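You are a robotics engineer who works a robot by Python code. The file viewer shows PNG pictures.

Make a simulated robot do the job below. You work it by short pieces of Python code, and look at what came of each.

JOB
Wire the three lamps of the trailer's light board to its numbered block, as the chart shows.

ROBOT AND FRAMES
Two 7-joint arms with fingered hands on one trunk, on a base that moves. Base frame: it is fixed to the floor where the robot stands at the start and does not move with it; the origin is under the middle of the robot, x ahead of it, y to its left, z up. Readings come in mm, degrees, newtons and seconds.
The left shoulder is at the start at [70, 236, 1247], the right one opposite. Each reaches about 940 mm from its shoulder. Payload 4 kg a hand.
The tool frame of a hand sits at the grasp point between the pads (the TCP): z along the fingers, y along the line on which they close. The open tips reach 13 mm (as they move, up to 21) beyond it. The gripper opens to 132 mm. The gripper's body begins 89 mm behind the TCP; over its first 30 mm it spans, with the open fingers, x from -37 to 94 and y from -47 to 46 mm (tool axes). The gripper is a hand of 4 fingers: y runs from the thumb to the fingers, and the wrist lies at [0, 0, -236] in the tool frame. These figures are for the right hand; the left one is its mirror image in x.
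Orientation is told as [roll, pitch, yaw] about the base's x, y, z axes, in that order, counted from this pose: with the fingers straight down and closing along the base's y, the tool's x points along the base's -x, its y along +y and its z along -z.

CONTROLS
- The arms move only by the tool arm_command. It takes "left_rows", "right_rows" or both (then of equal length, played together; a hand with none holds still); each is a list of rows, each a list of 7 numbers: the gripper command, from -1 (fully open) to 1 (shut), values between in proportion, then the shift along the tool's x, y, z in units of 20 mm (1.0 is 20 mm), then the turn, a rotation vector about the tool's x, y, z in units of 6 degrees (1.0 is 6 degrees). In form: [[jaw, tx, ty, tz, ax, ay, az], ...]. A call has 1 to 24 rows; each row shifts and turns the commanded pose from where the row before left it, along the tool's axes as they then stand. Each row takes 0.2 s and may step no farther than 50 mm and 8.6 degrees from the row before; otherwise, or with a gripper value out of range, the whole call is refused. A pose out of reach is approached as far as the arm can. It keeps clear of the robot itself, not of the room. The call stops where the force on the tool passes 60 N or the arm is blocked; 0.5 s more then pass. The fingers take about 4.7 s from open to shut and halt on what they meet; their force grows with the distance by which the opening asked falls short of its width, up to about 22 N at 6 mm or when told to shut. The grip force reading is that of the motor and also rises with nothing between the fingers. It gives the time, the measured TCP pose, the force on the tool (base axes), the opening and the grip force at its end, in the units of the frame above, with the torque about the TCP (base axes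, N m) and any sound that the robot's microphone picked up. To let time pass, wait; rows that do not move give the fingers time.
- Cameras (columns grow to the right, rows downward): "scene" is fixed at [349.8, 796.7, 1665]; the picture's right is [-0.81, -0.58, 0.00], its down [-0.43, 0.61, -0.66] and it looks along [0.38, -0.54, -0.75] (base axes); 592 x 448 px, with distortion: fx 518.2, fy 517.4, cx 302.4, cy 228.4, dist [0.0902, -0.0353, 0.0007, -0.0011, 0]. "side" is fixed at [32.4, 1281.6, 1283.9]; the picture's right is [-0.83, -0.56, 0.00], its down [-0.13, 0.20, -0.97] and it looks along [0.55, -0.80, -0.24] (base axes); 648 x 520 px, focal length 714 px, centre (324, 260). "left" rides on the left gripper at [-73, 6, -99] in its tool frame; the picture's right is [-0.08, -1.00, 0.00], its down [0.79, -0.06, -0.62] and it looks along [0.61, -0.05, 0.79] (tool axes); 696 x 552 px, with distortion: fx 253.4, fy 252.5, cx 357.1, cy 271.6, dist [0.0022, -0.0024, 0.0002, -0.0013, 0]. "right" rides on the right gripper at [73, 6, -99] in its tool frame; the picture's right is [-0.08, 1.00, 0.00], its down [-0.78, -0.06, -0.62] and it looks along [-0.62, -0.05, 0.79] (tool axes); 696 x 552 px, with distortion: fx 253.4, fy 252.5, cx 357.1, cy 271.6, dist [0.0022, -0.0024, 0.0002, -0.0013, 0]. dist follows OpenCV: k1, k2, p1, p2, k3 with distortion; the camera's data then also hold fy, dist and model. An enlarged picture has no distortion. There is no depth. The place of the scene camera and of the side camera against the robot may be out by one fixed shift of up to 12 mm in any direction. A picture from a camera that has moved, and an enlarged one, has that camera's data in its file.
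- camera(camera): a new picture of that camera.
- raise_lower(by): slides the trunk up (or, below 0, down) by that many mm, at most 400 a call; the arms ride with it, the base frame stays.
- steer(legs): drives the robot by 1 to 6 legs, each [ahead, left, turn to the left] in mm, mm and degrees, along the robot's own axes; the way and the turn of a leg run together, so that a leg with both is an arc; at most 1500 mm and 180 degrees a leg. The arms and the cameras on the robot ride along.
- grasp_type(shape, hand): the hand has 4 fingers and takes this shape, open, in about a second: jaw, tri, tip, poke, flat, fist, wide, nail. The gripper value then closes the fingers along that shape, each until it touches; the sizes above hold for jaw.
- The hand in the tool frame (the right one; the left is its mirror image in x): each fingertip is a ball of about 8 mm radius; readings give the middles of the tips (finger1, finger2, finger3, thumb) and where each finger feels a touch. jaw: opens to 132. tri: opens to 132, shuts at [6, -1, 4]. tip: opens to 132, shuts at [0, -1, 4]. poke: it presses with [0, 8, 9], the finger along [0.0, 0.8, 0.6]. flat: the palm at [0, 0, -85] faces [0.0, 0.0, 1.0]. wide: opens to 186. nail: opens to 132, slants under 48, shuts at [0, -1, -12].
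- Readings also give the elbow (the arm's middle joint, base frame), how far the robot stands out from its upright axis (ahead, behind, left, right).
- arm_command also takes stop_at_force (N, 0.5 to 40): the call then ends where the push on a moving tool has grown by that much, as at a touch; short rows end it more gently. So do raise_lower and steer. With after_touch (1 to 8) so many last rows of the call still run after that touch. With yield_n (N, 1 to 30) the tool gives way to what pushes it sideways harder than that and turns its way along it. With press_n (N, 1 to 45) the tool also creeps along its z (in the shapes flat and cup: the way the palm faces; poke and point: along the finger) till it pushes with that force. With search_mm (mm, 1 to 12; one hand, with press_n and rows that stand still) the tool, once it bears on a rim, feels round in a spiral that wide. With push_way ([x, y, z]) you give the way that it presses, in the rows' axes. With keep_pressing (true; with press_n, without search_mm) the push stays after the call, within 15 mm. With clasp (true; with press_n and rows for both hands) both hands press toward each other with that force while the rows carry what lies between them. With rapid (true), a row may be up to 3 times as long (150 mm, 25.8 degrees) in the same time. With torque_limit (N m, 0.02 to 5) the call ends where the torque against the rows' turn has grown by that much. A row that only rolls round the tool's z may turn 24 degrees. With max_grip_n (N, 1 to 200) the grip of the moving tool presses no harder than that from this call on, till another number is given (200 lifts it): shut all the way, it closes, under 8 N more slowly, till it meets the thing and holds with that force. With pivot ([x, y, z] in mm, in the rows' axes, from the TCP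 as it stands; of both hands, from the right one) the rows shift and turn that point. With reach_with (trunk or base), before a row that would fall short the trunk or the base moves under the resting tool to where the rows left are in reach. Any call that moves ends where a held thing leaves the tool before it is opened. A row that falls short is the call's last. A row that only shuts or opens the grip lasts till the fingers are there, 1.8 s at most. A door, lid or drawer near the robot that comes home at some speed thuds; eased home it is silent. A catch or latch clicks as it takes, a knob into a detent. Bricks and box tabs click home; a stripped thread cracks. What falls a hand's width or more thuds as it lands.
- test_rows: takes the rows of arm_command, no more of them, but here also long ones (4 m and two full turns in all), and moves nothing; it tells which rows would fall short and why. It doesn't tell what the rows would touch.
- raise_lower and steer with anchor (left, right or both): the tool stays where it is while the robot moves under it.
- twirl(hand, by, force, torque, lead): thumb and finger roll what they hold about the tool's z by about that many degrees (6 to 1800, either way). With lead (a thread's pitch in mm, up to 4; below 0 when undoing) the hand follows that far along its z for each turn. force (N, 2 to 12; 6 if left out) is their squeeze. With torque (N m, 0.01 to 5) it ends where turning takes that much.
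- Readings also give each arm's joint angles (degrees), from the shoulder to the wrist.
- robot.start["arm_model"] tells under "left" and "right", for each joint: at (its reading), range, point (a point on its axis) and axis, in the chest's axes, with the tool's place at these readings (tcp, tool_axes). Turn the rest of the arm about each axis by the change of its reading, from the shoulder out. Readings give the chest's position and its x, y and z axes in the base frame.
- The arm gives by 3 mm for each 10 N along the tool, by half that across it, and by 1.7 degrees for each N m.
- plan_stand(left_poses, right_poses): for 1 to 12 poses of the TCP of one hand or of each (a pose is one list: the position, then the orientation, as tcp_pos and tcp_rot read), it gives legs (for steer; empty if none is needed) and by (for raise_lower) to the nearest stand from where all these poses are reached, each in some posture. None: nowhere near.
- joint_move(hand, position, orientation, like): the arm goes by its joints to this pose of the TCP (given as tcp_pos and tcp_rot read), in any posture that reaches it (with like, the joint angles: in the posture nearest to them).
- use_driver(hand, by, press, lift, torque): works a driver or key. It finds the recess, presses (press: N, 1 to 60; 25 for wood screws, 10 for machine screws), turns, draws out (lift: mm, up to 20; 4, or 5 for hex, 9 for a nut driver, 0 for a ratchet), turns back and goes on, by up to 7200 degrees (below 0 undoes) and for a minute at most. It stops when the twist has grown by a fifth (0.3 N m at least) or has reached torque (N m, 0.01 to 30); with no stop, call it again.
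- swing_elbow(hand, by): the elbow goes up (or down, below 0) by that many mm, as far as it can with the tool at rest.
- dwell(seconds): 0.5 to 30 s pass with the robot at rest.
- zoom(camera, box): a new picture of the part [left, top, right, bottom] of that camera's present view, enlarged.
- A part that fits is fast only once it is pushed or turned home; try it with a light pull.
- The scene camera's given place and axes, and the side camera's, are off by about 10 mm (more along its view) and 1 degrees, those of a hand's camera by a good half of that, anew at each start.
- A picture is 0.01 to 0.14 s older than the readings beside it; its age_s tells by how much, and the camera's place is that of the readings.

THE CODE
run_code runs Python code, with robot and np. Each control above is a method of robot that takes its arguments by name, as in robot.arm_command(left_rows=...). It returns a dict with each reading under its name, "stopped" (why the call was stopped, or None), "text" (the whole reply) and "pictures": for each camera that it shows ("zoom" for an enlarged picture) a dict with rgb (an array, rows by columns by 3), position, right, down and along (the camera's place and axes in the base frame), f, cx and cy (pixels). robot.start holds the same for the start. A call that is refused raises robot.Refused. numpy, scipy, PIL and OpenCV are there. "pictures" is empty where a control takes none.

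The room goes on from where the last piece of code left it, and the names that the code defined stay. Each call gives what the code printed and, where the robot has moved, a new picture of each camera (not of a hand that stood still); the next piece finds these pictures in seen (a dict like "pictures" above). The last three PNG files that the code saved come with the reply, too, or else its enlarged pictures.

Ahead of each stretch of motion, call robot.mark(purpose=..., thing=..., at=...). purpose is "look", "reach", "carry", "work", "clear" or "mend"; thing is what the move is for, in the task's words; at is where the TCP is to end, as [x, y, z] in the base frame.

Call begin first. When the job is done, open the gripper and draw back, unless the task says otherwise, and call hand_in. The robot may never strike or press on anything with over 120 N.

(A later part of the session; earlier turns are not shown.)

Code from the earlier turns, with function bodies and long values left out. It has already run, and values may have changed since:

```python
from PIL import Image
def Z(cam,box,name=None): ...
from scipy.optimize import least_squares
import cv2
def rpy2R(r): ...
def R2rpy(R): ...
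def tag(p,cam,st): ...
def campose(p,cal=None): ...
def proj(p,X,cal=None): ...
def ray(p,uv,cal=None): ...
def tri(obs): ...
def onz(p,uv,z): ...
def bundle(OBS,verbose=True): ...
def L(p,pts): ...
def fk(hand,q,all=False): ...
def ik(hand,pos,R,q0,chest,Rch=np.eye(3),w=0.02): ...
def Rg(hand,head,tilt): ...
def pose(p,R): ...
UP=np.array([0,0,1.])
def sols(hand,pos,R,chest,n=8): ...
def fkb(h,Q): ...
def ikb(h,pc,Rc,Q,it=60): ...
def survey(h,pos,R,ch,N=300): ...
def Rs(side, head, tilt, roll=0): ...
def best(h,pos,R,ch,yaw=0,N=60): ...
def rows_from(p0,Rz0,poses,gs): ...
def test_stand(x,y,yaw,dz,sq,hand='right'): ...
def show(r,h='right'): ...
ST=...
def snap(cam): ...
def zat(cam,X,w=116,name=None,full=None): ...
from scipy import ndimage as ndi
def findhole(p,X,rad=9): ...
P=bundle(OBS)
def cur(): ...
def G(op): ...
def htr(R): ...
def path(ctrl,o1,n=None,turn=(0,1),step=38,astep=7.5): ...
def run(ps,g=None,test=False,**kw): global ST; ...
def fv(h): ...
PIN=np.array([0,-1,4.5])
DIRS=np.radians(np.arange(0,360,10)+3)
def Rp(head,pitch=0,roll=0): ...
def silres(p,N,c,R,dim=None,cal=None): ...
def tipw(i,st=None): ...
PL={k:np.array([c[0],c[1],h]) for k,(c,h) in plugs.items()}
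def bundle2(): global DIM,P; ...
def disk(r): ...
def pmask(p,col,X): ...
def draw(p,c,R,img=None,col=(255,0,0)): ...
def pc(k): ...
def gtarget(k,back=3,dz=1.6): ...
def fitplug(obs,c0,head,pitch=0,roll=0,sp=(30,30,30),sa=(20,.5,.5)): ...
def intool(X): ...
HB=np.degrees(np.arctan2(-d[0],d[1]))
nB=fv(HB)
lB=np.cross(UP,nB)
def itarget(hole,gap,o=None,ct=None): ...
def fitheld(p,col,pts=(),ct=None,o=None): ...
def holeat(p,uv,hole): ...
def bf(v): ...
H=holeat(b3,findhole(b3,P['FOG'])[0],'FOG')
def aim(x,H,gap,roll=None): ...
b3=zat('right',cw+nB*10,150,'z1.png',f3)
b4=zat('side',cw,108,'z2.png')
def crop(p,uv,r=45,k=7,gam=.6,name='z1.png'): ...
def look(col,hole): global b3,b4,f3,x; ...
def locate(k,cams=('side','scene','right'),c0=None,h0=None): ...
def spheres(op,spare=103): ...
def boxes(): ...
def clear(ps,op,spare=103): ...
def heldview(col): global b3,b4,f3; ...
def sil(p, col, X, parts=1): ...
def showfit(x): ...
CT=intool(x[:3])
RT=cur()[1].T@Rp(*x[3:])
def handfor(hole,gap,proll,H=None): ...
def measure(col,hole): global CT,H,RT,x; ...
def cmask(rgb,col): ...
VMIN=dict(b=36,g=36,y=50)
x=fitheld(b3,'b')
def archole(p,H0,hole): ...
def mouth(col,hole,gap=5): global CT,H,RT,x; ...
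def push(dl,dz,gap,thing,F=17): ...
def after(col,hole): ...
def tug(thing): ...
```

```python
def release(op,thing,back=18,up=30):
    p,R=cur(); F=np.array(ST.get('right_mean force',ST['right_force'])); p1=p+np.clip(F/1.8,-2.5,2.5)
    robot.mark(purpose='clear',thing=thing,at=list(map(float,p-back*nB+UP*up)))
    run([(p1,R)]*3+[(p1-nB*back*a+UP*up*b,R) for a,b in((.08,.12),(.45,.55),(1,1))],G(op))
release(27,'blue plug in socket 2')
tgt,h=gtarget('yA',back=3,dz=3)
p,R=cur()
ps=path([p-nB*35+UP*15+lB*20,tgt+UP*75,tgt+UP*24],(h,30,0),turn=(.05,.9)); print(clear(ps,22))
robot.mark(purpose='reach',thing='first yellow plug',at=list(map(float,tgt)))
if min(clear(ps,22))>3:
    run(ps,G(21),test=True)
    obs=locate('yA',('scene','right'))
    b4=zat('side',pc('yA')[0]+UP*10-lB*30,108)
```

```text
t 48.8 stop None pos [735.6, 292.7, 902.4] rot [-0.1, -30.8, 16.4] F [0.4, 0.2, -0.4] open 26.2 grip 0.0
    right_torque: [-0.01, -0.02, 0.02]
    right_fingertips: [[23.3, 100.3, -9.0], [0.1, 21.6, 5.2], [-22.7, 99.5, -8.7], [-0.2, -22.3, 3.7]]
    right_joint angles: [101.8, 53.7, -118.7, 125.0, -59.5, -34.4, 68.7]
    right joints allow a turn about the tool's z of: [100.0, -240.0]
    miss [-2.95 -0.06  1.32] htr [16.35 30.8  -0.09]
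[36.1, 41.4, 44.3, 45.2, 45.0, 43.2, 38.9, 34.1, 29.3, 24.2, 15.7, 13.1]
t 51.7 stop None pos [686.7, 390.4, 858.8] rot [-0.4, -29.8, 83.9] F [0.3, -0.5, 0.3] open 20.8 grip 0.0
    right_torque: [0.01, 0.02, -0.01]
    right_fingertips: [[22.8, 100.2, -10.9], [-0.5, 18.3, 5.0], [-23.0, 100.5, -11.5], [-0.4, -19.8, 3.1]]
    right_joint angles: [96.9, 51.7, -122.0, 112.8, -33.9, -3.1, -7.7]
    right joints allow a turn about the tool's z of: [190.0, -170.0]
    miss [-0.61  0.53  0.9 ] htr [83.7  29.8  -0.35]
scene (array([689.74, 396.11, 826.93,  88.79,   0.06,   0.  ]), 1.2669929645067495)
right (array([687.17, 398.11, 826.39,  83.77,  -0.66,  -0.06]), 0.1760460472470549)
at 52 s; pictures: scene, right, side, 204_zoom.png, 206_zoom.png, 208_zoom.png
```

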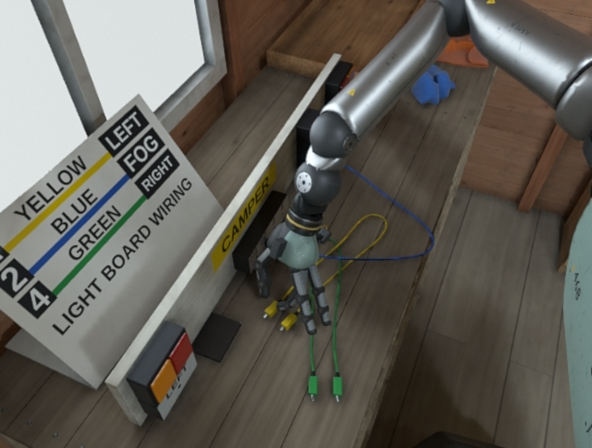

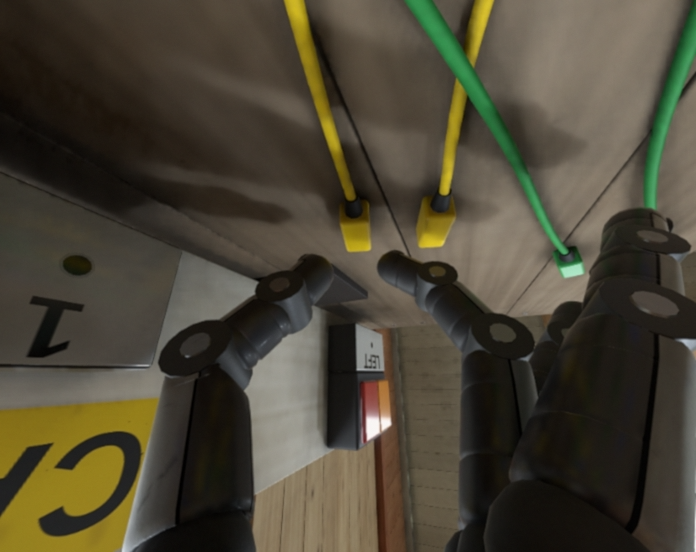

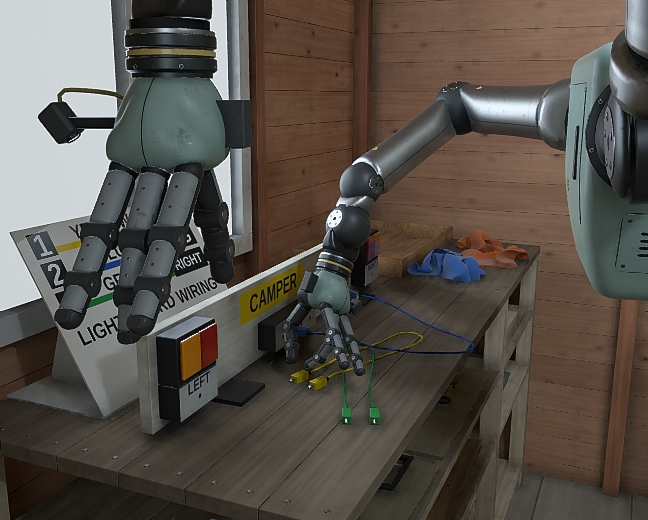

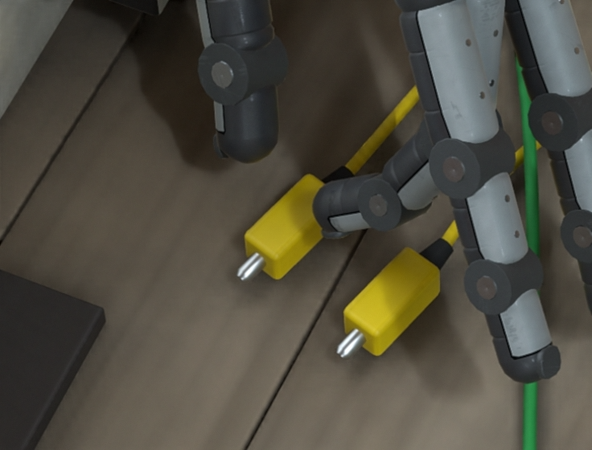

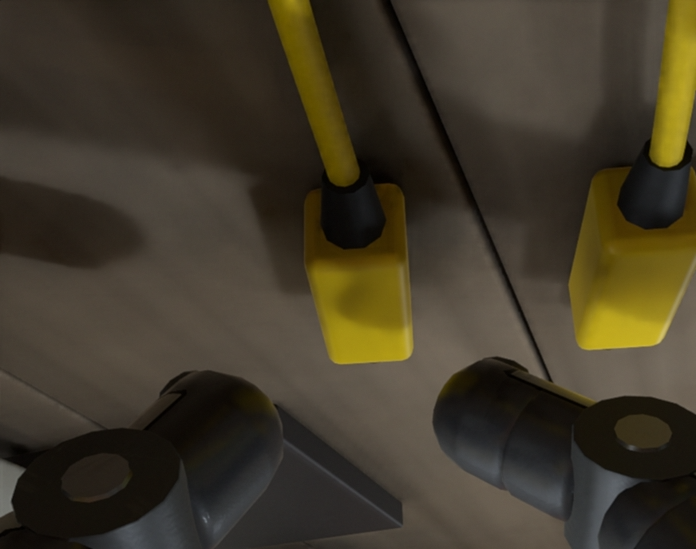

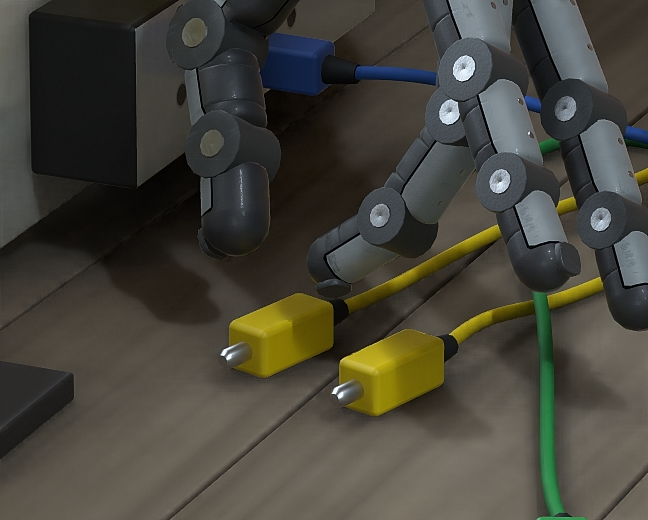

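```python
def grab(k,back=3,side=0.,dyaw=0.,dz=3.2):
    global CT,RT,x
    c,_=pc(k); h=PL[k][2]; R=Rs(1,h+dyaw,30); tgt=c-back*fv(h)+UP*dz-R@PIN+fv(h+90)*side
    run(path([tgt+UP*10,tgt],(h+dyaw,30,0),n=5),stop_at_force=4)
    p,R=cur()
    if p[2]<tgt[2]+2.8: run([(p,R)]*2,1.)
    heldview(k[0]); CT=intool(c); CT[1]=-1; x=fitheld(b3,k[0]); showfit(x); CT=intool(x[:3]); RT=cur()[1].T@Rp(*x[3:])
PL['yA']=np.array([687.1,396.8,83.8])
grab('yA',side=-1)
```

```text
t 53.6 stop stopped in row 5 (right hand): the force on the tool changed by as much as was asked; the commanded pose now lies on the row's line, as far along as the tool got pos [687.8, 390.7, 835.9] rot [-0.1, -30.2, 83.6] F [0.4, -0.4, 0.1] open 21.0 grip 0.1
    right_torque: [-0.01, -0.03, -0.04]
    right_fingertips: [[22.9, 102.8, -12.1], [-0.5, 18.3, 5.0], [-23.0, 100.5, -11.5], [0.5, -20.3, 4.0]]
    right_touch: [-, -, -, [6.7, -21.7, 15.6]]
    right_joint angles: [93.7, 51.1, -122.2, 110.8, -31.5, -3.6, -9.6]
    right joints allow a turn about the tool's z of: [190.0, -170.0]
    stopped in row 5 (right hand): the force on the tool changed by as much as was asked; the commanded pose now lies on the row's line, as far along as the tool got
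    miss [ 1.27 -0.88  1.8 ] htr [83.55 30.2  -0.09]
t 55.5 stop None pos [686.8, 390.9, 834.8] rot [0.3, -30.1, 83.5] F [-0.9, -1.1, 2.2] open 10.8 grip 19.1
    right_mean force: [-0.02, 0.0, 1.1]
    right_torque: [-0.04, 0.28, 0.03]
    right_fingertips: [[22.4, 89.6, -1.8], [-0.6, 12.0, 5.3], [-22.7, 81.7, 1.3], [0.1, -14.3, 3.0]]
    right_touch: [[26.1, 90.1, 3.4], [-0.3, 6.7, 5.3], -, [-0.3, -7.3, 3.0]]
    right_joint angles: [93.7, 51.1, -122.1, 110.6, -31.6, -3.3, -9.5]
    right joints allow a turn about the tool's z of: [190.0, -170.0]
    miss [-1.   0.2 -1.1] htr [83.65 30.1   0.26]
plug [688.83 396.47 828.5   82.18  -1.29  -1.4 ] in tool [-1.83 -1.43  8.33] rms 0.10553361872818601 []
at 56 s; pictures: scene, right, side, z2.png, z1.png
```

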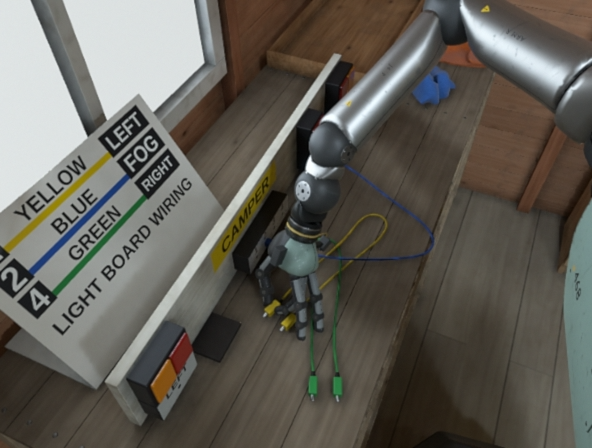

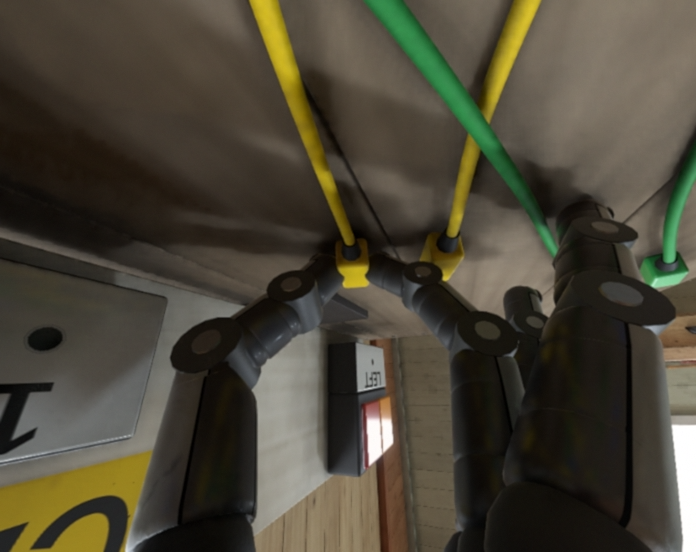

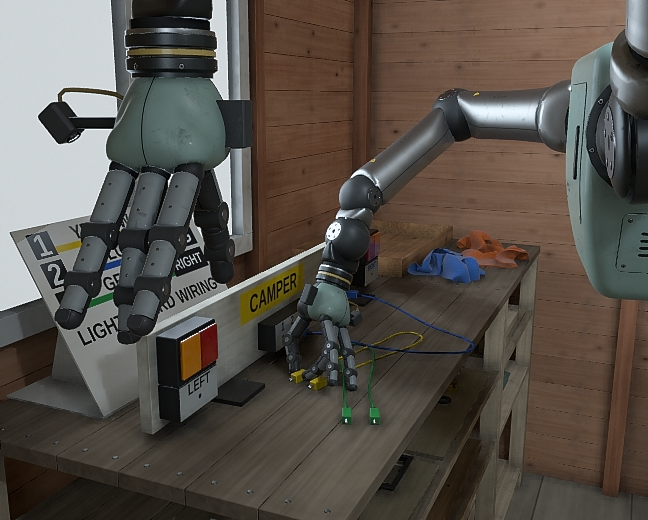

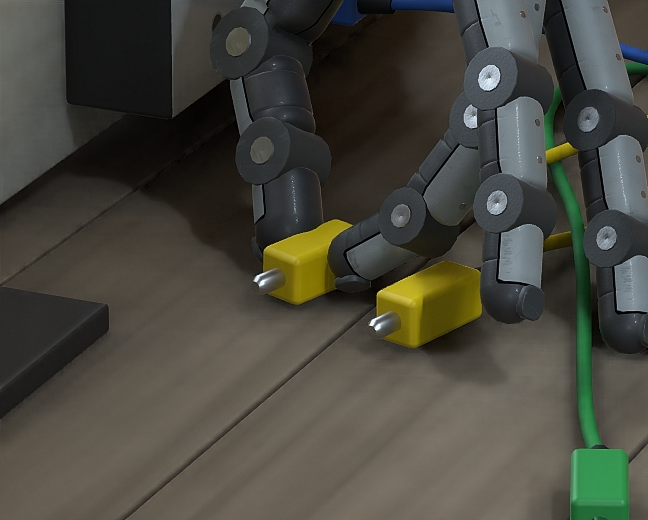

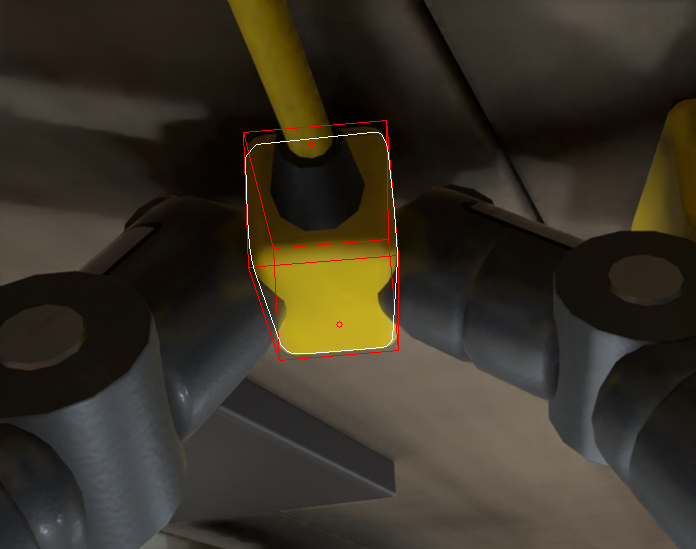

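```python
VMIN['y']=40
BIAS=np.array([0,0,1.8])+lB*.8
p,R=cur(); t,R1=handfor('h1',24,0,P['h1']+BIAS-UP*1.5)
ps=path([p+UP*50,t-nB*30+UP*10,t],htr(R1),turn=(.1,.92)); print(clear(ps,14,76))
robot.mark(purpose='carry',thing='first yellow plug to socket 1',at=list(map(float,handfor('h1',0,0)[0])))
def measure(col,hole):
    global x,H,CT,RT
    heldview(col); x=fitheld(b3,col); showfit(x); hh=findhole(b3,P[hole]); print(hh)
    H=archole(b3,P[hole]+BIAS,hole)
    if H is not None: print('hole-tip',bf(H-x[:3]-25*Rp(*x[3:])[:,0]),'hole-P',bf(H-P[hole]))
    if hh: print('blob-arc',bf(holeat(b3,hh[0],hole)-H))
    Image.fromarray(draw(b4,x[:3],Rp(*x[3:]))).save('z2.png')
if min(clear(ps,14,76))>8:
    run(ps,1.,test=True); measure('y','h1')
```

```text
[17.4, 21.8, 28.8, 36.1, 43.1, 47.1, 50.9, 54.3, 55.6, 55.3, 53.7, 50.8, 43.8]
t 58.8 stop None pos [713.0, 329.1, 870.9] rot [1.8, -31.5, 12.6] F [0.0, 0.0, -0.3] open 10.3 grip 9.9
    right_torque: [-0.01, 0.0, 0.01]
    right_fingertips: [[23.1, 78.2, 4.4], [-0.6, 12.0, 5.3], [-22.7, 77.7, 3.6], [0.1, -14.3, 3.0]]
    right_touch: [-, [-0.7, 6.5, 4.6], -, [-0.2, -6.8, 2.8]]
    right_joint angles: [96.2, 45.7, -117.8, 124.2, -60.9, -40.3, 79.5]
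    right joints allow a turn about the tool's z of: [90.0, -260.0]
    miss [-0.18  1.27  0.05] htr [13.54 31.51  1.53]
plug [719.2  328.02 862.28   9.03 -11.8   -2.58] in tool [-0.46 -2.73 10.31] rms 0.32864084575972 []
(array([336.25, 380.93]), array([0.82, 0.42]), array([6.47, 6.82]))
arc 124 [-0.01 -1.33] 0.04716238620945307
hole-tip [24.56  1.14  7.66] hole-P [0.   0.79 0.47]
blob-arc [0.   0.   0.03]
at 59 s; pictures: scene, right, side, z1.png, z2.png
```

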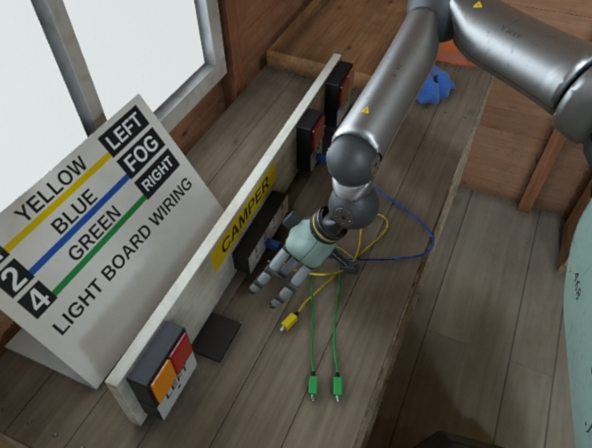

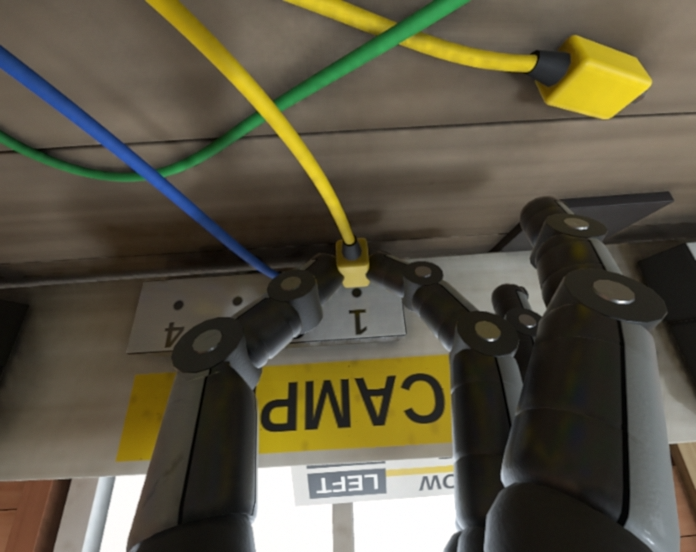

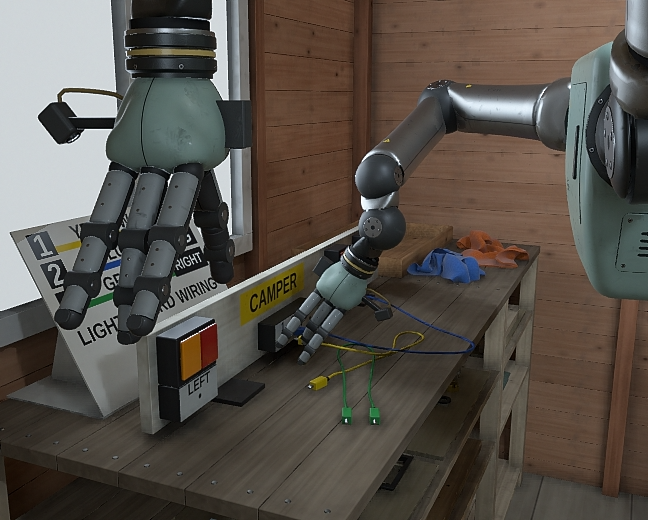

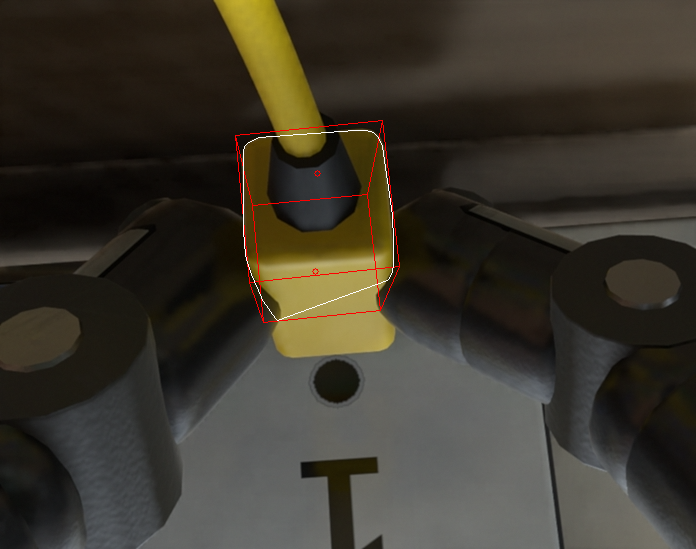

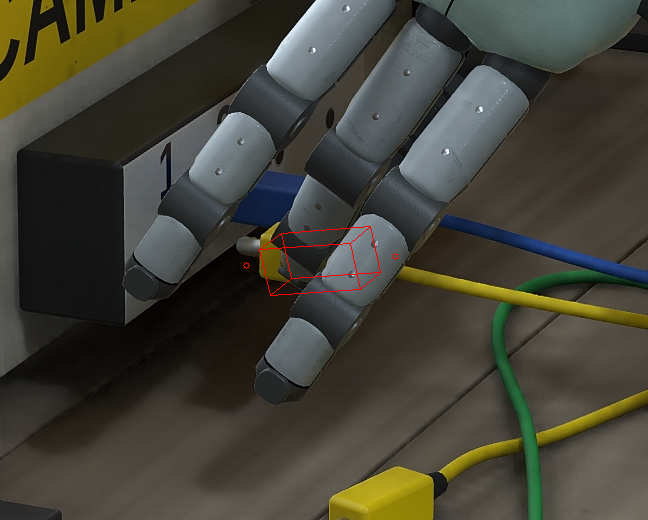

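```python
def cmask(rgb,col):
    im=ndi.gaussian_filter(rgb.astype(float),(.7,.7,0)); r,g,b=im[...,0],im[...,1],im[...,2]
    s={'b':(b-r)/(b+r+10)-.18,'g':(g-r)/(g+r+10)-np.where(g>70,.1,.17),'y':(np.minimum(r,g)-b)/(g+b+10)-np.where(r>85,.19,.38)}[col]
    v={'b':b,'g':g,'y':r}[col]
    return (s>0)&(v>VMIN[col])&((g>20)|(col!='b'))
x=fitheld(b3,'y'); showfit(x); print('hole-tip',bf(H-x[:3]-25*Rp(*x[3:])[:,0]))
if abs(x[4])<2.5 and abs(x[3]-HB)<2.5: mouth('y','h1',gap=6)
```

```text
plug [719.21 328.76 864.64  12.84   0.83   0.28] in tool [-1.84 -1.95  8.41] rms 0.03918135077015827 []
hole-tip [23.85 -1.21 -0.18]
t 59.8 stop None pos [732.4, 332.7, 872.5] rot [2.0, -30.7, 11.6] F [-0.5, -0.8, 0.1] open 10.3 grip 9.6
    right_torque: [-0.03, 0.02, -0.02]
    right_fingertips: [[23.1, 78.2, 4.4], [-0.6, 12.0, 5.3], [-22.7, 77.7, 3.6], [0.1, -14.3, 3.0]]
    right_touch: [-, [-0.3, 6.6, 5.4], -, [0.0, -6.4, 3.2]]
    right_joint angles: [96.1, 45.4, -116.8, 120.5, -60.2, -37.3, 77.4]
    right joints allow a turn about the tool's z of: [100.0, -260.0]
    miss [1.68 0.59 1.33] htr [12.62 30.72  1.72]
plug [737.67 333.8  864.38  12.28   1.99   1.1 ] in tool [-0.48 -0.32  9.73] rms 0.10052863655104163 []
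arc 35 [ 1.93 -0.31] 0.045211386265558824
hole-tip [ 4.76 -0.18 -0.73]
hole-tip by old fit [ 4.23  1.65 -1.66]
at 60 s; pictures: scene, right, side, z2.png, z1.png, z3.png
```

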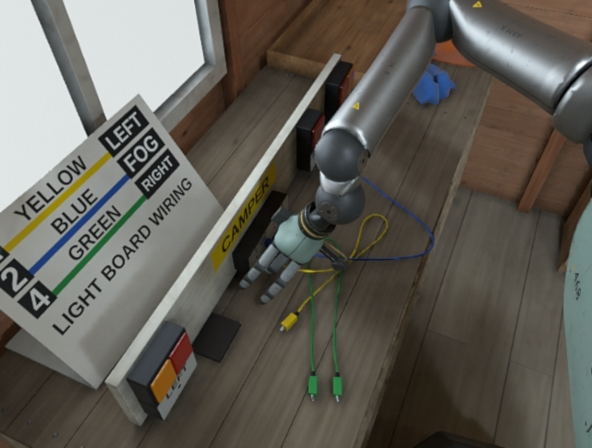

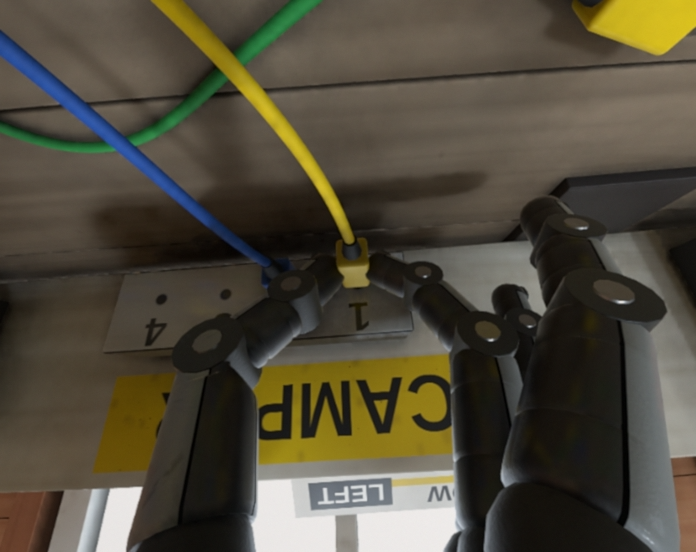

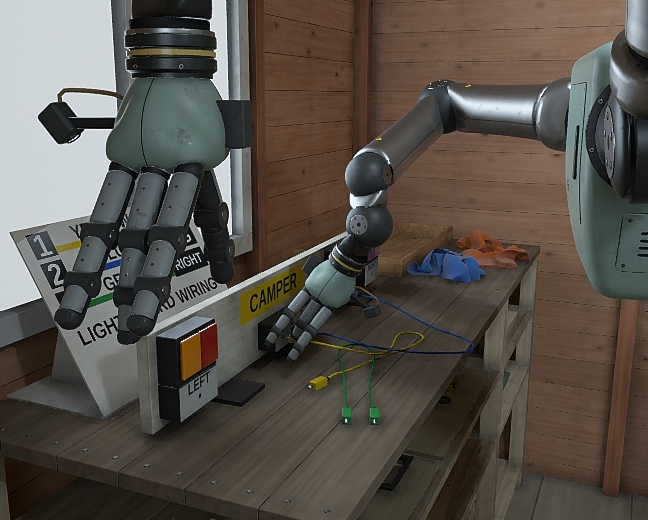

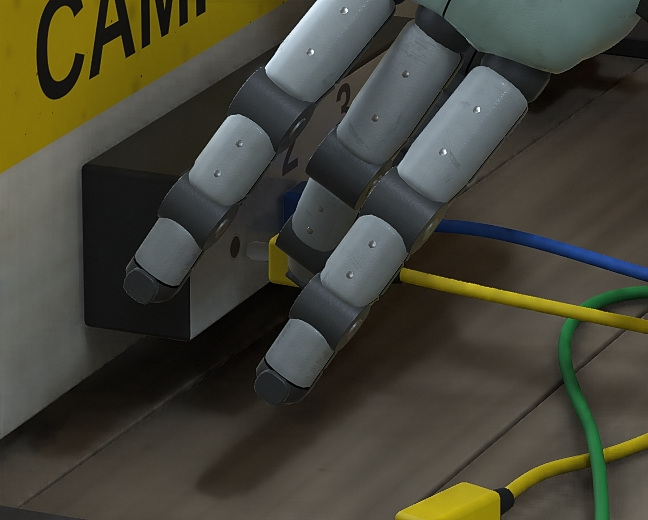

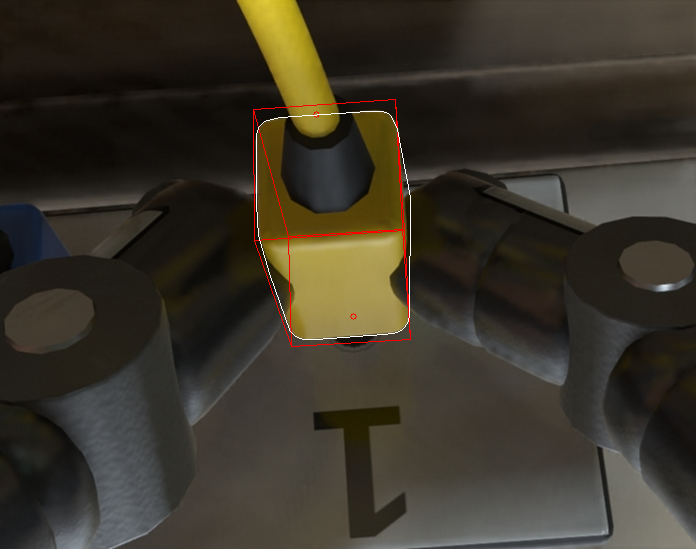

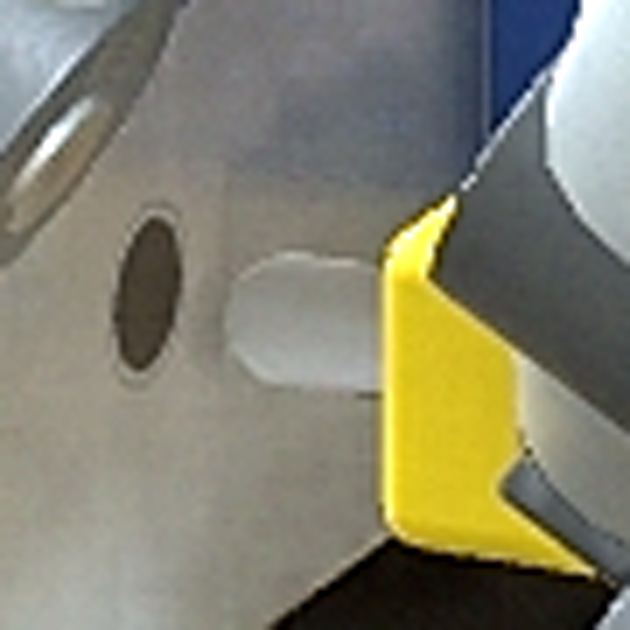

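```python
def tug(thing):
    p,R=cur(); f=np.array(ST.get('right_mean force',ST['right_force']))@nB; d=float(np.clip((2.6-f)/1.72,1,14))
    robot.mark(purpose='work',thing='light pull on '+thing,at=list(map(float,p-nB)))
    run([(p-nB*a,R) for a in(d/2,d,d,d,d)])
if push(-.2,.2,4,'yellow plug into socket 1'): tug('the yellow plug in socket 1')
after('y','h1')
```

```text
t 63.4 stop None pos [746.9, 334.1, 872.6] rot [1.8, -30.1, 12.1] F [-16.8, -5.2, 0.8] open 11.3 grip 22.1
    right_torque: [-0.03, 0.03, -0.01]
    right_fingertips: [[23.1, 78.2, 4.4], [-0.3, 12.3, 3.7], [-22.7, 77.7, 3.6], [-0.3, -13.2, 2.2]]
    right_touch: [-, [0.2, 7.0, 4.3], -, [0.6, -6.4, 3.6]]
    right_joint angles: [95.7, 45.1, -116.0, 116.8, -58.7, -34.9, 73.7]
    right joints allow a turn about the tool's z of: [100.0, -250.0]
    heard: snap
    miss [-9.62 -3.46 -0.1 ] htr [13.   30.11  1.56]
t 64.5 stop None pos [745.5, 334.7, 872.1] rot [2.0, -30.8, 11.6] F [4.6, 0.5, -0.4] open 11.3 grip 22.4
    right_mean force: [3.23, 0.11, 0.67]
    right_torque: [0.01, -0.02, -0.01]
    right_fingertips: [[23.1, 78.2, 4.4], [-0.6, 12.1, 5.2], [-22.7, 77.7, 3.6], [-0.3, -13.2, 2.2]]
    right_touch: [-, [0.2, 7.6, 3.9], -, [0.6, -6.7, 3.6]]
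    right_joint angles: [96.4, 45.1, -117.0, 118.3, -58.6, -36.3, 75.2]
    right joints allow a turn about the tool's z of: [100.0, -250.0]
    miss [10.04  3.   -0.5 ] htr [12.62 30.82  1.72]
hole-tip [-9.02 -0.33 -1.47]
at 65 s; pictures: scene, right, side, z1.png, z2.png, z3.png
```

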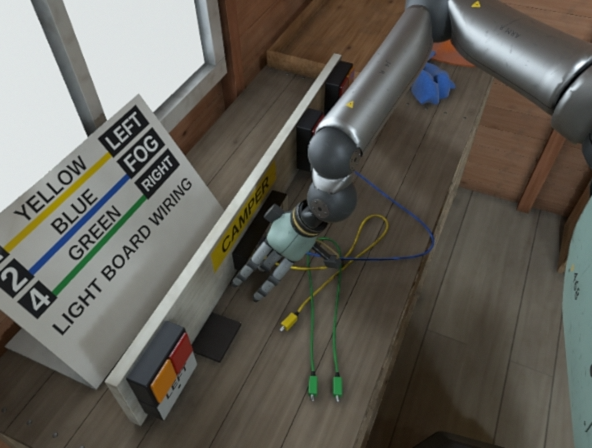

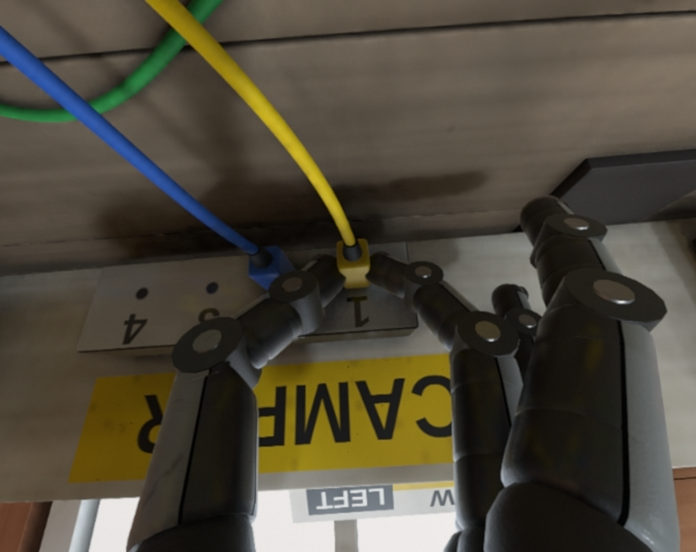

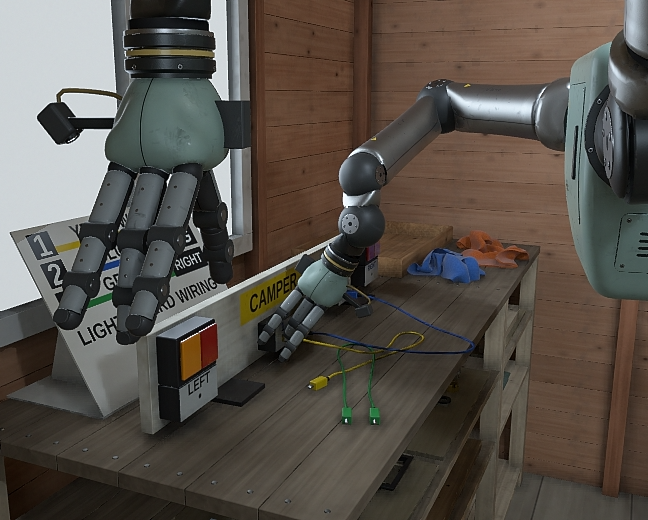

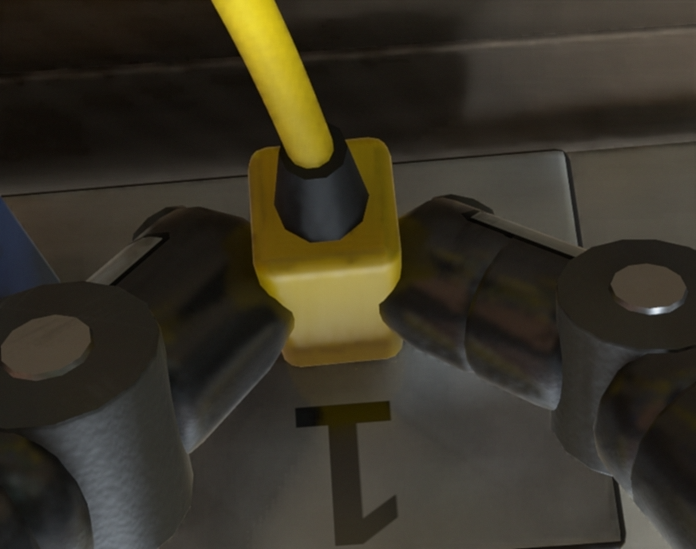

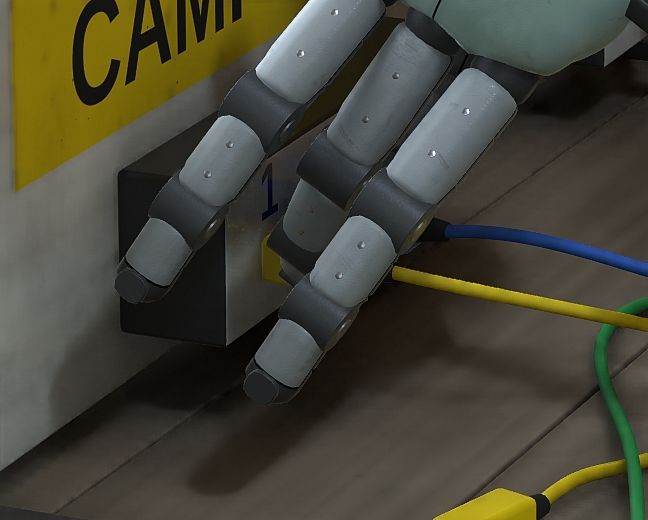

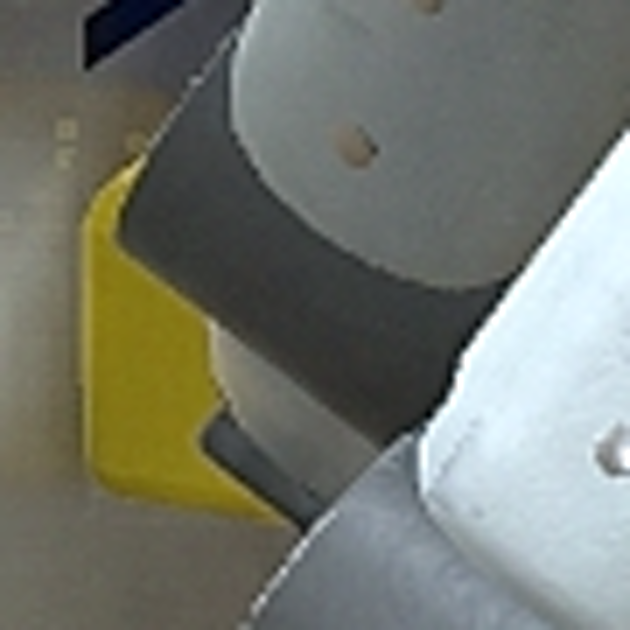

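```python
release(21,'yellow plug in socket 1',back=14,up=32)
print(PL['gB']); locate('gB',('scene',))
tgt,h=gtarget('gB',back=4,dz=3)
p,R=cur()
ps=path([p-nB*50+UP*35+lB*20,tgt+UP*90,tgt+UP*24],(h,30,0),turn=(.03,.92)); print(clear(ps,22))
robot.mark(purpose='reach',thing='first green plug',at=list(map(float,tgt)))
if min(clear(ps,22))>3:
    run(ps,test=True)
    obs=locate('gB',('right',))
    b4=zat('side',np.array([680,280,840.]),150)
```

```text
t 66.2 stop None pos [731.8, 333.8, 906.0] rot [2.1, -30.8, 11.6] F [-0.2, 0.3, -0.1] open 20.1 grip 0.0
    right_torque: [0.0, 0.0, 0.0]
    right_fingertips: [[23.0, 99.2, -8.7], [-0.3, 17.4, 4.2], [-23.5, 100.9, -10.3], [-0.2, -20.6, 3.4]]
    right_joint angles: [99.9, 45.7, -114.7, 122.8, -65.0, -33.9, 80.8]
    right joints allow a turn about the tool's z of: [90.0, -260.0]
    miss [-1.79  1.92  1.53] htr [12.68 30.82  1.8 ]
[512.69 454.16 122.84]
scene (array([512.14, 454.84, 827.18, 122.81,  -0.21,  -0.1 ]), 0.2550863832506692)
[34.6, 46.4, 59.2, 70.7, 81.4, 92.4, 100.0, 108.7, 118.2, 124.5, 132.4, 142.1, 153.2, 165.7, 164.0, 163.3, 164.1, 164.7]
t 70.3 stop None pos [515.0, 446.2, 855.6] rot [0.4, -29.8, 122.4] F [0.6, 0.7, 0.3] open 20.1 grip 0.1
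    right_torque: [-0.05, -0.02, -0.01]
    right_fingertips: [[22.9, 103.0, -11.9], [-0.3, 17.4, 4.2], [-23.5, 100.9, -10.3], [-0.2, -20.6, 3.4]]
    right_joint angles: [92.6, 39.8, -117.5, 121.7, -39.6, 1.4, -26.0]
    right joints allow a turn about the tool's z of: [200.0, -150.0]
    miss [-0.24 -2.17 -2.3 ] htr [122.6   29.8    0.35]
right (array([514.11, 445.87, 836.26, 137.47,   0.17,   0.23]), 0.8353678093079584)
at 70 s; pictures: scene, right, side, 239_zoom.png, 243_zoom.png, 245_zoom.png
```

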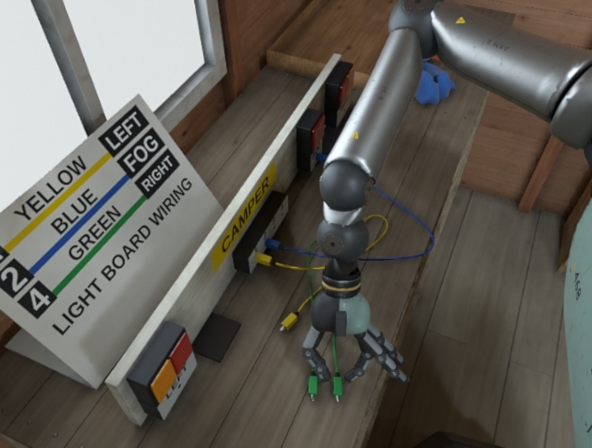

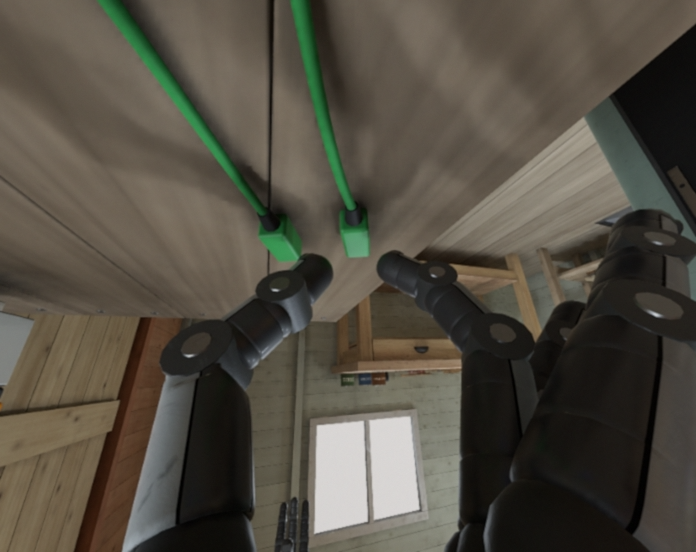

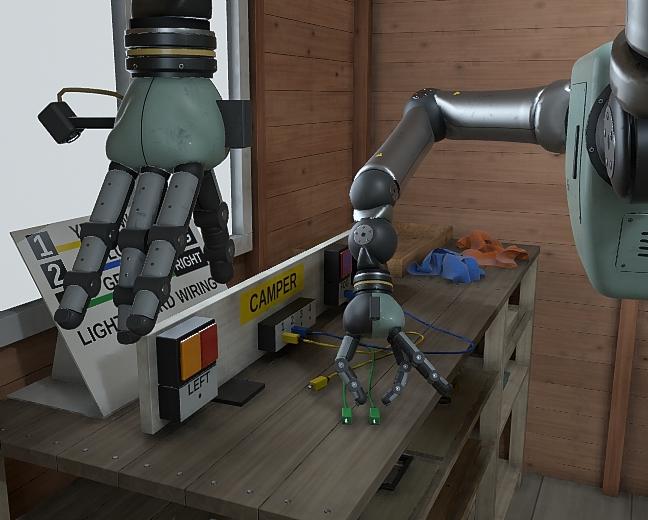

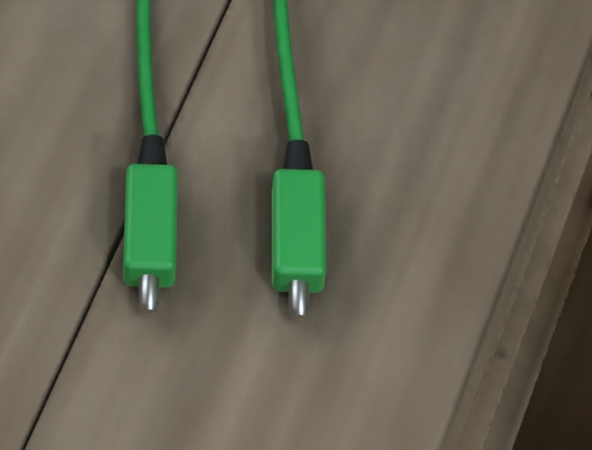

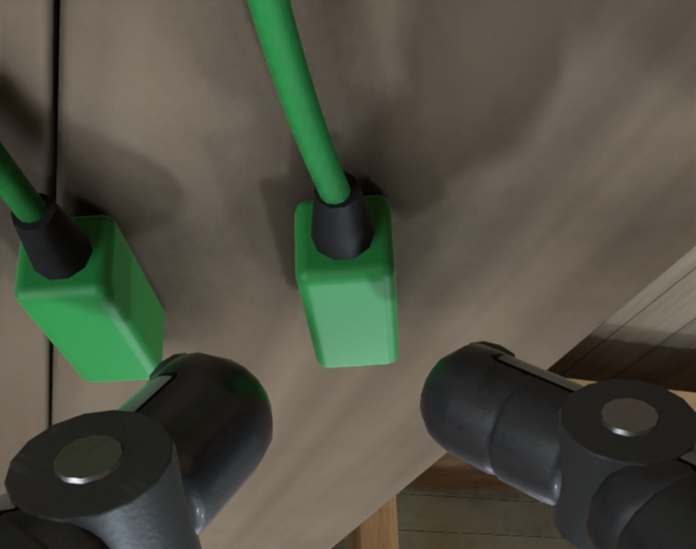

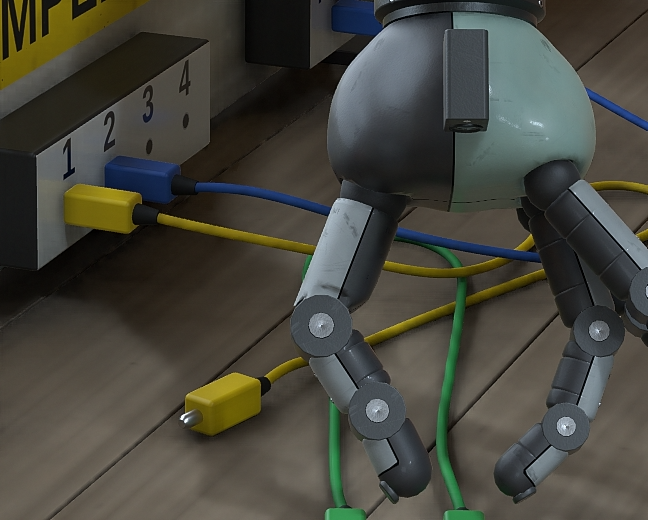

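```python
def sil(p,col,X,parts=1):
    m=ndi.binary_opening(cmask(p['rgb'],col),iterations=2); lab,n=ndi.label(m); uv=proj(p,X)
    o,Rc=campose(p); s=p['f']/((X-o)@Rc[:,2])
    yy,xx=np.nonzero(m); d=np.hypot(xx-uv[0],yy-uv[1]); l=lab[yy,xx]
    keep=[l[np.argmin(d)]]+[i for i in range(1,n+1) if d[l==i].max()<23*s and np.abs(xx[l==i]-uv[0]).max()<12*s and (l==i).sum()>3*s*s and p['cam']=='right']
    k=np.isin(l,keep); xx,yy=xx[k],yy[k]
    hull=cv2.convexHull(np.stack([xx,yy],1).astype(np.float32))[:,0]; p['hull']=hull
    d=np.stack([np.cos(DIRS),np.sin(DIRS)],1); hh=((hull-[p['cx'],p['cy']])@d.T).max(0)+.2
    N=np.concatenate([d,-hh[:,None]/p['f']],1); return N/np.linalg.norm(N,axis=1)[:,None]
z=obs[0][0]; c0=pc('gB')[0]
x,e=fitplug([(z,sil(z,'g',c0+UP*7))],c0,PL['gB'][2],sp=(30,30,.3)); print(x,e)
t,R1=handfor('h4',-10,20); print(htr(R1),clear([(t,R1)],14,76))
p,R=cur(); print(robot.test_rows(right_rows=rows_from(p,R,[(np.array([600,260,920.]),Rs(1,50,30,10)),(t-nB*40,R1),(t+nB*10,R1)],[0]*3))['text'])
```

```text
[510.75 457.47 827.22 122.99   0.14   0.27] 0.17252903502066616
[12.59 30.93 21.26] [3.2]
every row is in reach
right fingertips at the last pose, as now bent (base frame): [[736.0, 306.0, 907.0], [781.0, 236.0, 874.0], [777.0, 305.0, 927.0], [788.0, 201.0, 861.0]]
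at 70 s; pictures: scene, side
```

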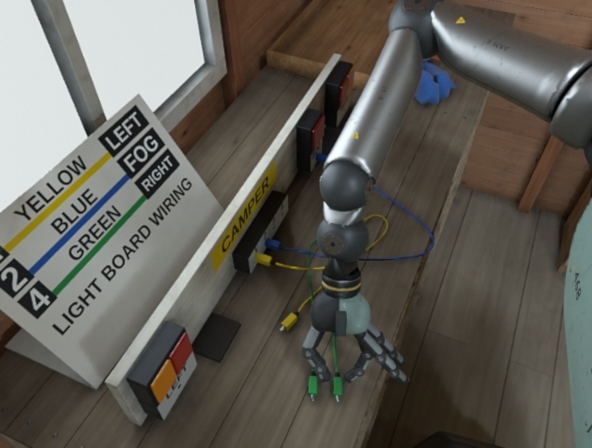

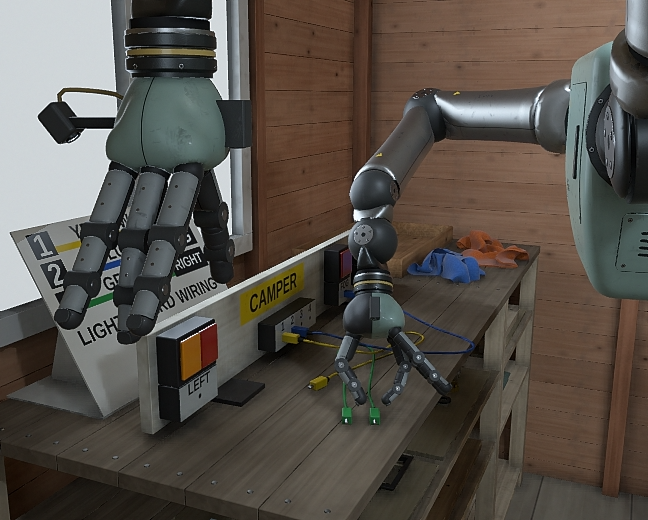

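```python
PL['gB']=np.array([511.6,456.1,123.])
grab('gB',back=3.5,dyaw=2)
for pr in(16,18,20,22):
    t,R1=handfor('h4',-10,pr,P['h4']+BIAS); print(pr,htr(R1),clear([(t,R1)],14,76),bf(t+R1@np.array([23,78,4.4])-P['h2']-BIAS),bf(t+R1@np.array([-23,78,4.])-P['h2']-BIAS))
```

```text
t 72.2 stop stopped in row 5 (right hand): the force on the tool changed by as much as was asked; the commanded pose now lies on the row's line, as far along as the tool got pos [512.9, 449.6, 835.5] rot [0.0, -30.0, 125.4] F [-1.0, -0.4, 1.9] open 20.9 grip 0.0
    right_torque: [0.05, -0.03, 0.01]
    right_fingertips: [[22.9, 103.0, -11.9], [-0.3, 17.4, 4.2], [-23.5, 100.9, -10.3], [-0.8, -19.2, 2.6]]
    right_touch: [-, -, -, [6.5, -21.7, 13.0]]
    right_joint angles: [90.2, 38.0, -118.2, 118.6, -38.4, 1.7, -30.3]
    right joints allow a turn about the tool's z of: [210.0, -150.0]
    stopped in row 5 (right hand): the force on the tool changed by as much as was asked; the commanded pose now lies on the row's line, as far along as the tool got
    miss [-1.08 -1.15  1.4 ] htr [125.4  30.    0. ]
t 74.5 stop None pos [514.8, 450.1, 836.6] rot [0.1, -30.0, 125.4] F [0.2, -0.7, -0.1] open 13.4 grip 22.1
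    right_mean force: [-0.18, 0.19, 0.26]
    right_torque: [-0.07, 0.04, 0.0]
    right_fingertips: [[22.2, 82.3, 1.7], [0.1, 11.0, 3.9], [-23.1, 77.5, 4.0], [0.5, -14.8, 2.7]]
    right_touch: [[27.2, 75.2, 2.2], [0.2, 6.0, 4.5], -, [-0.1, -7.9, 2.6]]
    right_joint angles: [90.2, 38.1, -118.3, 118.6, -38.4, 1.8, -30.3]
    right joints allow a turn about the tool's z of: [210.0, -150.0]
    miss [1.9 0.5 1.1] htr [125.45  30.     0.09]
plug [520.95 447.67 826.83 132.55  29.29  -1.48] in tool [ 9.69 -3.61  5.68] rms 0.8474155187140507 []
16 [ 5.44 -1.03 13.98] [-11.7] [-19.47  -0.27  21.19] [26.25 -5.31 20.78]
18 [ 5.38 -1.26 15.97] [-12.8] [-19.47  -1.06  23.97] [26.25 -6.08 23.38]
20 [ 5.31 -1.5  17.96] [-14.1] [-19.47  -1.94  26.71] [26.25 -6.94 25.94]
22 [ 5.23 -1.74 19.94] [-15.5] [-19.47  -2.92  29.42] [26.25 -7.89 28.48]
at 75 s; pictures: scene, right, side, z2.png, z1.png
```

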